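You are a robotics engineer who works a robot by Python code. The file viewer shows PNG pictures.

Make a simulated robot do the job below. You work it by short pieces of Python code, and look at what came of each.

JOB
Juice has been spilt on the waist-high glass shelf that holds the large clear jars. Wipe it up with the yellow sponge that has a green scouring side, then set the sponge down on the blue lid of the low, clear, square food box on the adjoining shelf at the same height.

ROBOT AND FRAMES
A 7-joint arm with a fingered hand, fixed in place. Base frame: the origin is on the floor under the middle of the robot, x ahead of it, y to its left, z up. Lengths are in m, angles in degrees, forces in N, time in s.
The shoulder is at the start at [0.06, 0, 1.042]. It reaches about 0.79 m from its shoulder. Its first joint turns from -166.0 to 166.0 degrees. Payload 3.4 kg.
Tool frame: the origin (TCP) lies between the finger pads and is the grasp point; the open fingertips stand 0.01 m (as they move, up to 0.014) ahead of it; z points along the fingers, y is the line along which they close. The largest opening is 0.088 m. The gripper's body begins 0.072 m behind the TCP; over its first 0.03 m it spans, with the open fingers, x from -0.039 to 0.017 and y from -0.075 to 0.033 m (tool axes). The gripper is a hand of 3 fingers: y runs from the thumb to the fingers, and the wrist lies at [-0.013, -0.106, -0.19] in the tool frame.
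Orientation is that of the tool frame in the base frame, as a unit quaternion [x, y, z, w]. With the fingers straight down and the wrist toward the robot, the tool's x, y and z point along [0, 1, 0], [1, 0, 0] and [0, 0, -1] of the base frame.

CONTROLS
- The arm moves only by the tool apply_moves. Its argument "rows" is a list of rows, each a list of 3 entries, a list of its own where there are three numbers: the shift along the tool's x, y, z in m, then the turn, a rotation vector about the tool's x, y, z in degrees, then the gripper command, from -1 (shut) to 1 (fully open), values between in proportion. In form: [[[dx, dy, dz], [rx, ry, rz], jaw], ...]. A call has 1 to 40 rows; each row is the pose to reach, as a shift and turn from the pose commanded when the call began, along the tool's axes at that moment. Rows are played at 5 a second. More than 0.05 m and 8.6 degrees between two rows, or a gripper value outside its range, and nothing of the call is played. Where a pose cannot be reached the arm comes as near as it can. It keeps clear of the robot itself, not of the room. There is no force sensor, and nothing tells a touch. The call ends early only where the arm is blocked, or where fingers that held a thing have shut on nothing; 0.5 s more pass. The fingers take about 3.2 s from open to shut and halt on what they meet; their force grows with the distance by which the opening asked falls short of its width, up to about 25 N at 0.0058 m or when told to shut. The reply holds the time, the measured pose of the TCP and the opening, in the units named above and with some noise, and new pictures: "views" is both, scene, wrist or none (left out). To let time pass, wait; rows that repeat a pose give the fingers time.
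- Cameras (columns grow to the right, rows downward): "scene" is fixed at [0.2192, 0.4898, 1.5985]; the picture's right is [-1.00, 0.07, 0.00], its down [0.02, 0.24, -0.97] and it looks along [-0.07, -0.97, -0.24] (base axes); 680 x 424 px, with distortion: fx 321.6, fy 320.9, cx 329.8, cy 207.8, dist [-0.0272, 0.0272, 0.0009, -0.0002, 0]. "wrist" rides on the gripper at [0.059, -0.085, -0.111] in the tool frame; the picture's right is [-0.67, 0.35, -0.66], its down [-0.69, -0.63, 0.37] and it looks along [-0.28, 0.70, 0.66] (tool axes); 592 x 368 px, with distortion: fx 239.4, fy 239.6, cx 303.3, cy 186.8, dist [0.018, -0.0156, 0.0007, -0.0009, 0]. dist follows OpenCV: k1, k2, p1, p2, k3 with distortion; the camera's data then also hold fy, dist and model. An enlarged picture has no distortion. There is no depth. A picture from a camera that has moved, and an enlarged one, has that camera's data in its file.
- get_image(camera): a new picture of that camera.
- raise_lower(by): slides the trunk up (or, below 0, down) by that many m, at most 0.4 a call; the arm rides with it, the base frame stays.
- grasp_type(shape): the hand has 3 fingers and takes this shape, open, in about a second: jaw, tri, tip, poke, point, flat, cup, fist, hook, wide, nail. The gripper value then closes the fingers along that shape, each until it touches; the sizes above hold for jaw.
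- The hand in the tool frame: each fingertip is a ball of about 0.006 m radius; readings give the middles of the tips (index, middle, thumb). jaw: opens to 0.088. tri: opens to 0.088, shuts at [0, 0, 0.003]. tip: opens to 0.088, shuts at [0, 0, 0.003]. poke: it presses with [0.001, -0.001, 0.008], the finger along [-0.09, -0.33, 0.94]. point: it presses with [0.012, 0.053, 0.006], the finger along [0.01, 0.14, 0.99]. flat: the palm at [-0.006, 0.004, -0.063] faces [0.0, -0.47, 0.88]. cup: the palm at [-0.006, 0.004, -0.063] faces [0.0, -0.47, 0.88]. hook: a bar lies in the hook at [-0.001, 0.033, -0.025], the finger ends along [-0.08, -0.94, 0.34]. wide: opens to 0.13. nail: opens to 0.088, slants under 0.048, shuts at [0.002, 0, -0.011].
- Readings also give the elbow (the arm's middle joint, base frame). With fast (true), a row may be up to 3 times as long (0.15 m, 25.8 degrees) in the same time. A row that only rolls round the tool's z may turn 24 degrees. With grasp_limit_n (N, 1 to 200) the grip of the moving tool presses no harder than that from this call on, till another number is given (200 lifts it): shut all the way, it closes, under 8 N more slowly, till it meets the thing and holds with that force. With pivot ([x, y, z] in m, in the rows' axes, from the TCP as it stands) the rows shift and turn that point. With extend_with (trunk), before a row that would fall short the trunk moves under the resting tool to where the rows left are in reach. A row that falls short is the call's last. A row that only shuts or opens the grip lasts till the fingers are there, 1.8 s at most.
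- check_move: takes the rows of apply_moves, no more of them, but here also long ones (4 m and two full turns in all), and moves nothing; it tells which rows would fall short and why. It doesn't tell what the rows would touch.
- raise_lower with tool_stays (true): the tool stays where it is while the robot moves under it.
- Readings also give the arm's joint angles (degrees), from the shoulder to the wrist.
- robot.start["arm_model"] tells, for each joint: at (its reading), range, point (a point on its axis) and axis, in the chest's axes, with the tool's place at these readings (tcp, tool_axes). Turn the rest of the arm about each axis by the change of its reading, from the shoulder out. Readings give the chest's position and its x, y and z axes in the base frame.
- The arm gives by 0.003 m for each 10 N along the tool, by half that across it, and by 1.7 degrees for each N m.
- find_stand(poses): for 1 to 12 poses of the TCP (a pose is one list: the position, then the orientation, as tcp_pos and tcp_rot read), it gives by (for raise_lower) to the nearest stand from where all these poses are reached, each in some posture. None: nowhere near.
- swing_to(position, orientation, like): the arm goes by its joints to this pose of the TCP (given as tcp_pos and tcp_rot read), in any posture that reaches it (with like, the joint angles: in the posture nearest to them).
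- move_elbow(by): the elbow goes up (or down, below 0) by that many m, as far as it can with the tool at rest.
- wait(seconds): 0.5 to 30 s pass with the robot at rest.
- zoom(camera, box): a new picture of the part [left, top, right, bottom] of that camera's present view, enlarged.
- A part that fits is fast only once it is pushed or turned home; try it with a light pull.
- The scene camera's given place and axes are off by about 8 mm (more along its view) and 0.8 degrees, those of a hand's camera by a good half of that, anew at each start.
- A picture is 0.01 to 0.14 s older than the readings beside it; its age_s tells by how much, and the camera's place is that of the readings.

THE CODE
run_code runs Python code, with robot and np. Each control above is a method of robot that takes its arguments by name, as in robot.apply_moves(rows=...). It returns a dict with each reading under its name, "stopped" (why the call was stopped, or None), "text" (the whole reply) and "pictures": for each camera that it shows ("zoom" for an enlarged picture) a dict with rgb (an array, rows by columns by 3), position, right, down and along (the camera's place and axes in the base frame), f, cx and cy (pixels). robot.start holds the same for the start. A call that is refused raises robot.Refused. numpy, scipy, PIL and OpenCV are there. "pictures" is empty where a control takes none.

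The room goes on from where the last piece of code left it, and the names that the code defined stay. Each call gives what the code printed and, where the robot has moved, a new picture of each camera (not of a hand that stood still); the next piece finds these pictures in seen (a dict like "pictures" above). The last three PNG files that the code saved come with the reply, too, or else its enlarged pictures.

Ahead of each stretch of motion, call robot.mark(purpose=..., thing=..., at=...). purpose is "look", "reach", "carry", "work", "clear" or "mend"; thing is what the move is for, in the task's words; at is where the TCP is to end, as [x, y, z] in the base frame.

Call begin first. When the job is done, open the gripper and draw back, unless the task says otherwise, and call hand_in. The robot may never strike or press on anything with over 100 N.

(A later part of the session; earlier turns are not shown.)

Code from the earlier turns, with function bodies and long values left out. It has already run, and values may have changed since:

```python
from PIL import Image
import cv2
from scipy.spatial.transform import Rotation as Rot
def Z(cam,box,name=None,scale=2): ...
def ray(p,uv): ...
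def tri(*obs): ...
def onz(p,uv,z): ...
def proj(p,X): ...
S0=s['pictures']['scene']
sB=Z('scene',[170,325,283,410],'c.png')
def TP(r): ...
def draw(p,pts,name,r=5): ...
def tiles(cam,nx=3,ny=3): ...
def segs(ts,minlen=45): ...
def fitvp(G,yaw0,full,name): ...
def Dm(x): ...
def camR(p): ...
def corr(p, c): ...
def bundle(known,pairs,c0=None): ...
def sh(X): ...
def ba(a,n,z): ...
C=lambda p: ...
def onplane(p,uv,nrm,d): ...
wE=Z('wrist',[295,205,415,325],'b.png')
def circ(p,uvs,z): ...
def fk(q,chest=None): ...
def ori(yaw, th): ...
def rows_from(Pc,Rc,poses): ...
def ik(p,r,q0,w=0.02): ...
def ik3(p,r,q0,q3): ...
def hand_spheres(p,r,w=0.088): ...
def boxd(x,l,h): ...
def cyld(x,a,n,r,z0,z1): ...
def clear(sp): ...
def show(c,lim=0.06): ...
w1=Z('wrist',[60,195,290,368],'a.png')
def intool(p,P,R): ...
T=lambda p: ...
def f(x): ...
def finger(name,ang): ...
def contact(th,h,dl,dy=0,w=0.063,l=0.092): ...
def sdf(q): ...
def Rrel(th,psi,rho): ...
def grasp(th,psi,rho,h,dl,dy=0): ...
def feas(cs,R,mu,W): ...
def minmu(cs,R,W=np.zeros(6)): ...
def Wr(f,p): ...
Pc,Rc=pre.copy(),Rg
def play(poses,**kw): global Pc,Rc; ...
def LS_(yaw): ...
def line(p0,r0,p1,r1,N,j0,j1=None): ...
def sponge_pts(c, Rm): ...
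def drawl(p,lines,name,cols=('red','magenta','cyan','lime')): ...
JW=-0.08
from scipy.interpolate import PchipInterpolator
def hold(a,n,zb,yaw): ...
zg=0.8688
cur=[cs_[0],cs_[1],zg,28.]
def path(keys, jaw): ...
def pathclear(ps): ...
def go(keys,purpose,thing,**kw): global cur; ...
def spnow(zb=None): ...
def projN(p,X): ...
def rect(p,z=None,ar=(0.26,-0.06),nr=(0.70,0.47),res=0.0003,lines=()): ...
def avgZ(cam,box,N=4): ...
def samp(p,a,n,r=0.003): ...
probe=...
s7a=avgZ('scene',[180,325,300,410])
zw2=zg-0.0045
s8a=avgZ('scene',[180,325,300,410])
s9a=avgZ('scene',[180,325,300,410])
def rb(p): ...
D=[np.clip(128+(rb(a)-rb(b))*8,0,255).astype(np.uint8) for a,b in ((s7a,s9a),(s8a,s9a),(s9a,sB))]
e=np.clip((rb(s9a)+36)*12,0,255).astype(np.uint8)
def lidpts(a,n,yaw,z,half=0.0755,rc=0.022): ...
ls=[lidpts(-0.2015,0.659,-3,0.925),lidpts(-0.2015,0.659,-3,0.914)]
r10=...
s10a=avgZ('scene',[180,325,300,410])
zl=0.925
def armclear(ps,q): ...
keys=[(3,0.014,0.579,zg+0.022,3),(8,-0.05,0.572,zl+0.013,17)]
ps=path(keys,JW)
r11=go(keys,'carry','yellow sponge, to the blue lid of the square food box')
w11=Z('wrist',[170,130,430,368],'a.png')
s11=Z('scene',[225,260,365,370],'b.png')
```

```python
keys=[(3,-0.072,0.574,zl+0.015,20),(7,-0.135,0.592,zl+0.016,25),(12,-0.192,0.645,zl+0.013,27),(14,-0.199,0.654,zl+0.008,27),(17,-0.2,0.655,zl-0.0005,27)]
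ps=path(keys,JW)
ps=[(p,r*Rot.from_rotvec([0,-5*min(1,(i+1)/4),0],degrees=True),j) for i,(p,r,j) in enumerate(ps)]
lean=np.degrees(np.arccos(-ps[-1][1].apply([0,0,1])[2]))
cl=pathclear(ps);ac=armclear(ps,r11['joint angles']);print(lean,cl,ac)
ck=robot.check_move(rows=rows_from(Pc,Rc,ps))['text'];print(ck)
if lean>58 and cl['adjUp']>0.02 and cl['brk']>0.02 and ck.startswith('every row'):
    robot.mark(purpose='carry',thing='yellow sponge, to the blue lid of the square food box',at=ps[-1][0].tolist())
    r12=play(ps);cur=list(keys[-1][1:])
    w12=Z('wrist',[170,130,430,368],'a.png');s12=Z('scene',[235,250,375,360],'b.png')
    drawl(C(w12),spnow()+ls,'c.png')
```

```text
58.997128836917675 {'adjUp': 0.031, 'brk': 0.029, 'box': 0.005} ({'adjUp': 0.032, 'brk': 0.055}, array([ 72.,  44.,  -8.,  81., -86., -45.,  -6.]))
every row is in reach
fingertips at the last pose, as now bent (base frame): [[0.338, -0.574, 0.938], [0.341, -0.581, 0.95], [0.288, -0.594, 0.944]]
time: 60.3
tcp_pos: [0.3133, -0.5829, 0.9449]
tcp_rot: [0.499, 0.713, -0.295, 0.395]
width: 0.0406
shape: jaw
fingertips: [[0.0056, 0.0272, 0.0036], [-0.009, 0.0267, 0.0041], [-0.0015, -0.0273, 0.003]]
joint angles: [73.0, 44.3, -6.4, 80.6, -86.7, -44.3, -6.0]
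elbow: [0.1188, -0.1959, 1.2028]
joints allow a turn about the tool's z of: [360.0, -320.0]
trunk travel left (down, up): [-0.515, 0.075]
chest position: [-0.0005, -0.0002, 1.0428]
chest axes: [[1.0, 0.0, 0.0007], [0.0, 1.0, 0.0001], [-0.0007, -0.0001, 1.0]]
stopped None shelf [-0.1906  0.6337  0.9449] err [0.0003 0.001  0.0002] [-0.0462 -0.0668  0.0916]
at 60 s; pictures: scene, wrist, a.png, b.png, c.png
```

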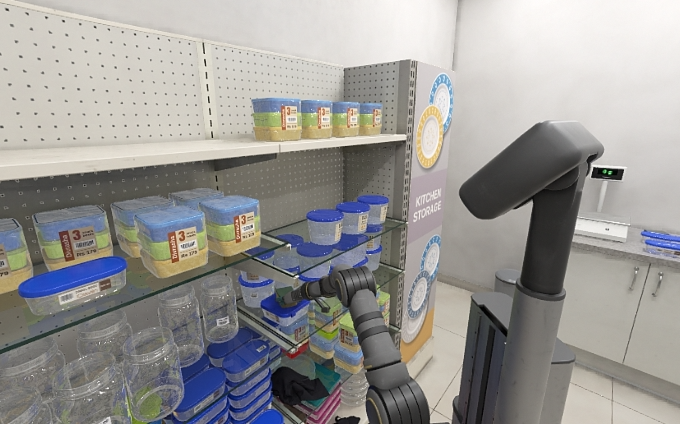

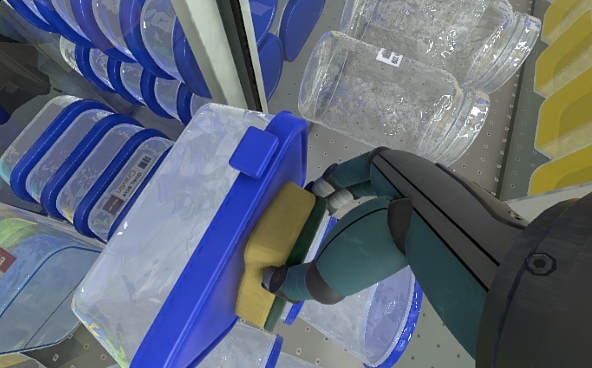

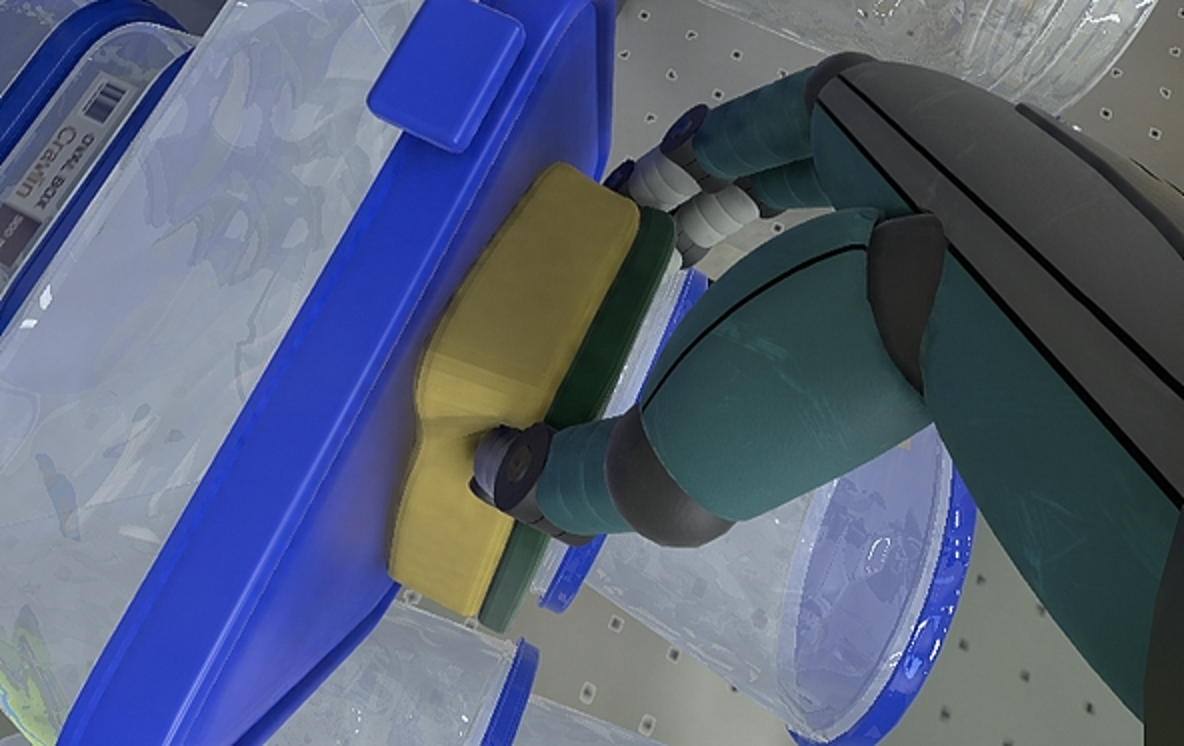

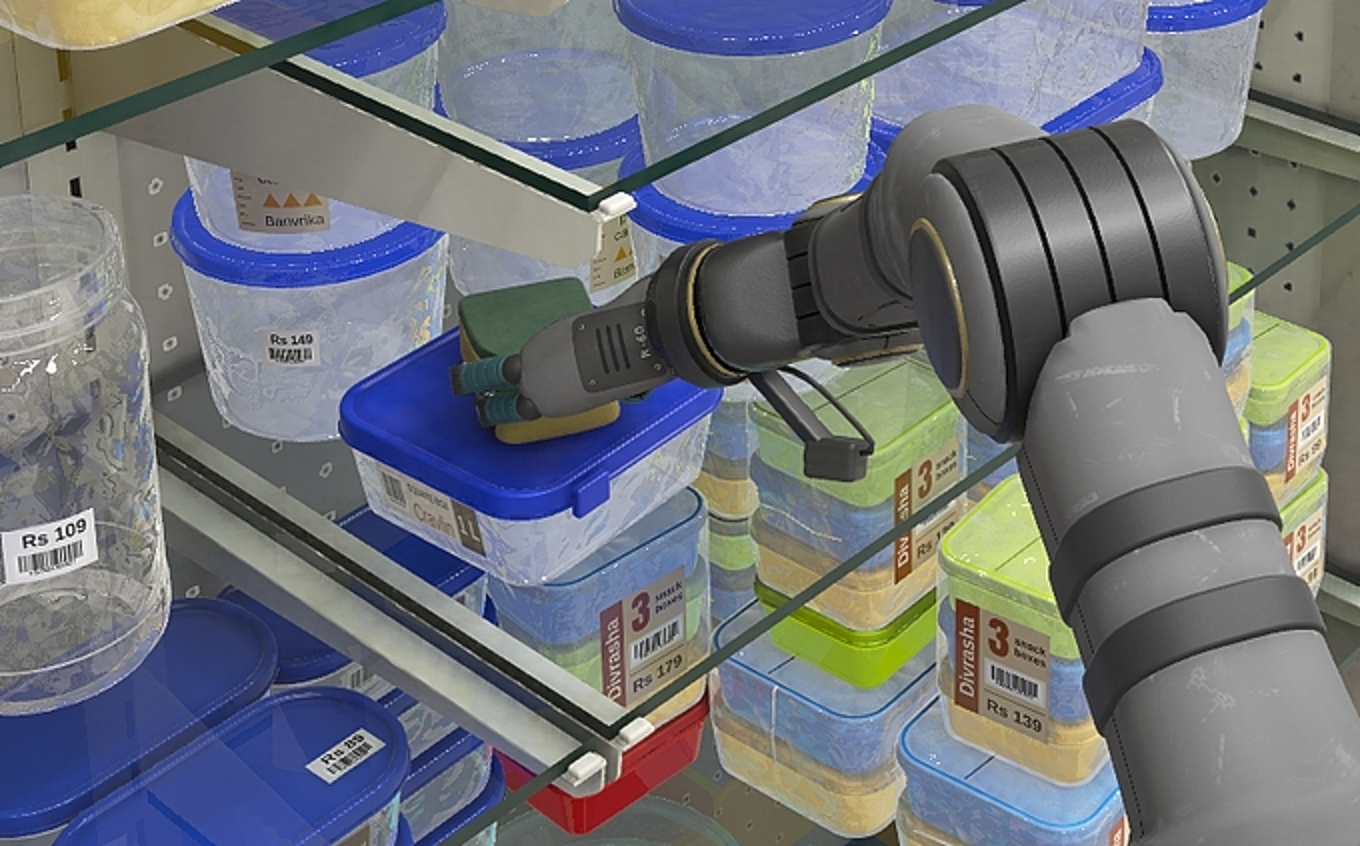

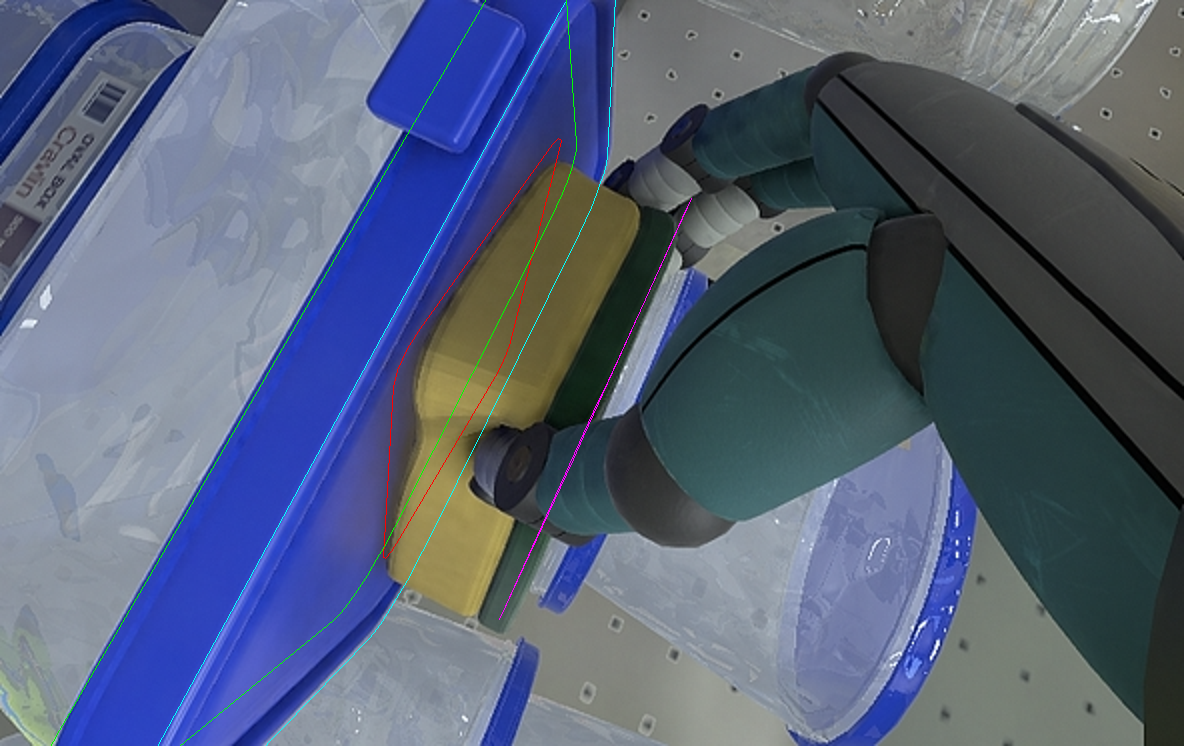

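```python
L,S=LS_(27)
end=Pc-0.19*L+np.array([0,0,0.025])
ps=[(Pc.copy(),Rc,1)]+line(Pc,Rc,end,Rc,10,1)
cl=pathclear(ps);print(cl,armclear(ps,r12['joint angles']))
if cl['adjUp']>0.02 and cl['brk']>0.02:
    robot.mark(purpose='clear',thing='yellow sponge on the blue lid',at=end.tolist())
    r13=play(ps)
    s13=Z('scene',[225,280,338,365],'a.png');s13b=Z('scene',[0,250,260,424],'b.png')
    full=robot.get_image(camera='scene')['pictures']['scene']
    d=np.abs(full['rgb'].astype(int)-S0['rgb'].astype(int)).max(2)
    Image.fromarray(np.clip(d*4,0,255).astype(np.uint8)).resize((1360,848)).save('c.png')
```

```text
{'adjUp': 0.037, 'brk': 0.044, 'box': 0.005, 'can': 0.058} ({'adjUp': 0.038, 'brk': 0.057}, array([ 75.,   7.,  -7., 133., -77., -47., -27.]))
time: 63.6
tcp_pos: [0.2543, -0.4004, 0.9702]
tcp_rot: [0.499, 0.713, -0.295, 0.394]
width: 0.0817
shape: jaw
fingertips: [[0.0048, 0.0473, 0.0035], [-0.0089, 0.0497, 0.0043], [-0.0002, -0.0514, 0.0008]]
joint angles: [72.9, 6.9, -7.9, 133.1, -76.4, -46.6, -27.3]
elbow: [0.0749, -0.0656, 1.2967]
joints allow a turn about the tool's z of: [320.0, -70.0]
trunk travel left (down, up): [-0.515, 0.075]
chest position: [-0.0005, 0.0001, 1.0427]
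chest axes: [[1.0, 0.0, 0.0008], [0.0, 1.0, -0.0001], [-0.0008, 0.0001, 1.0]]
stopped None shelf [-0.1033  0.4629  0.9702] err [ 0.0013 -0.0005  0.0005] [0.0109 0.0149 0.0578]
at 65 s; pictures: scene, wrist, a.png, b.png, c.png
```

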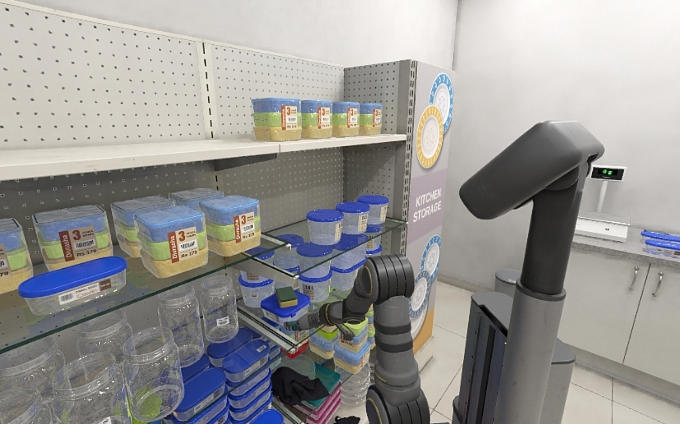

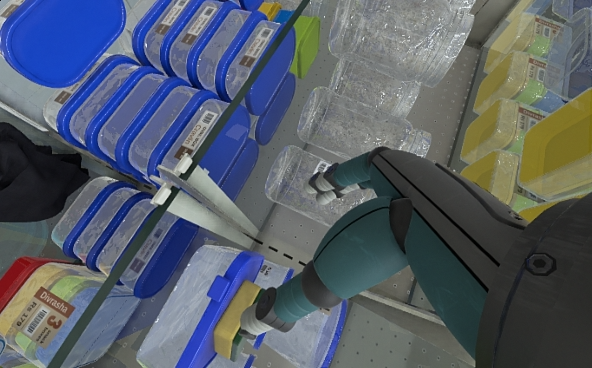

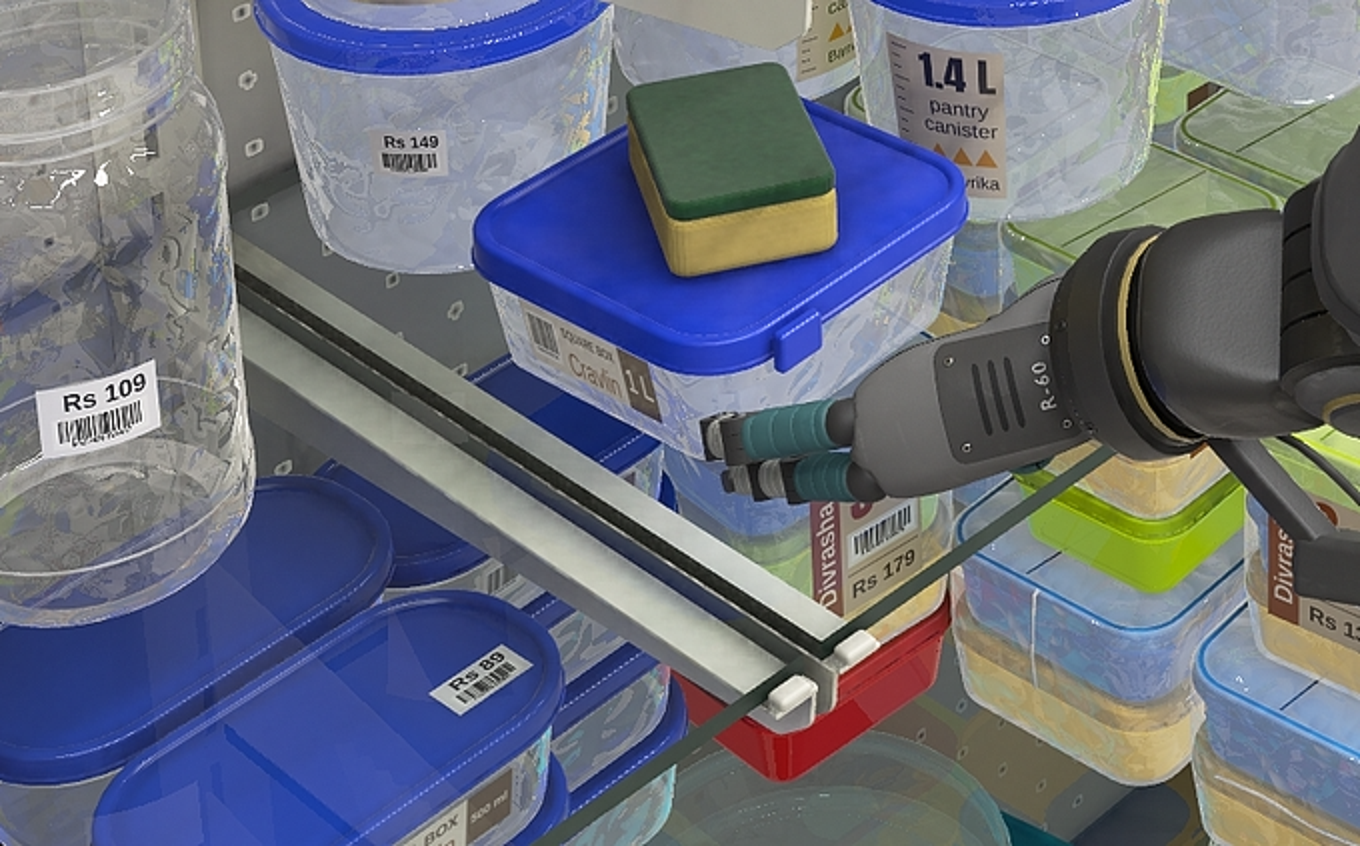

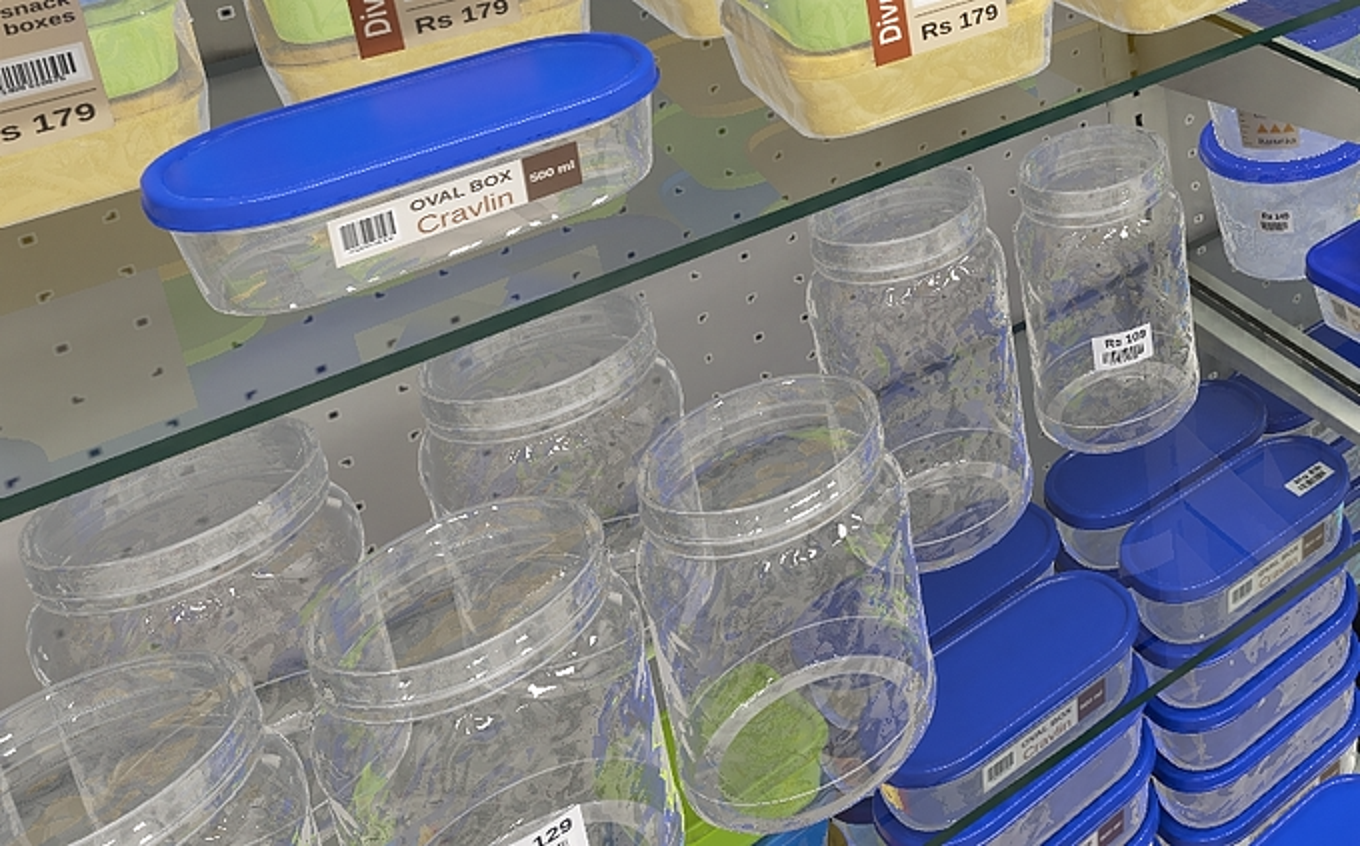

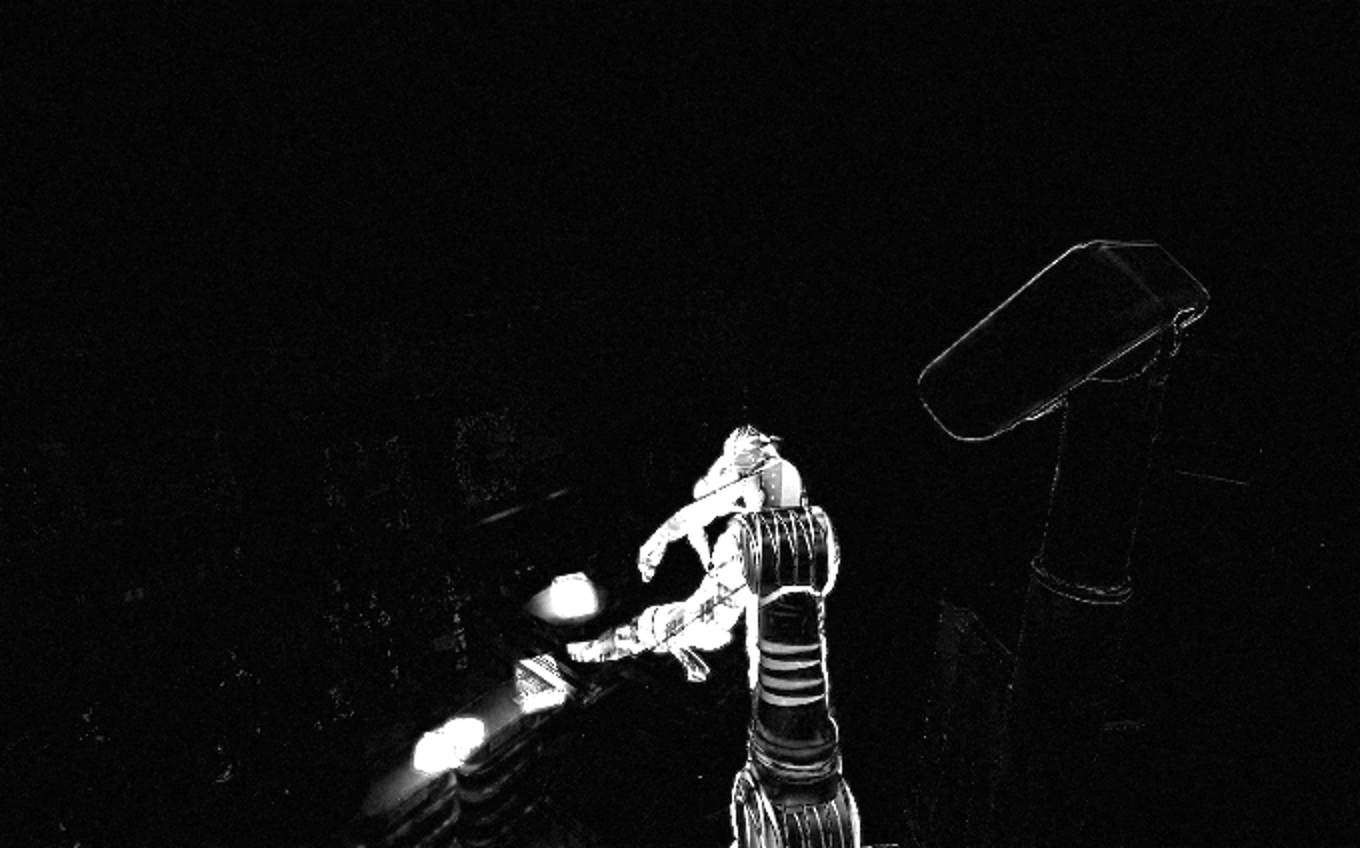

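Request:
hand_in()

```text
Handed in.
```

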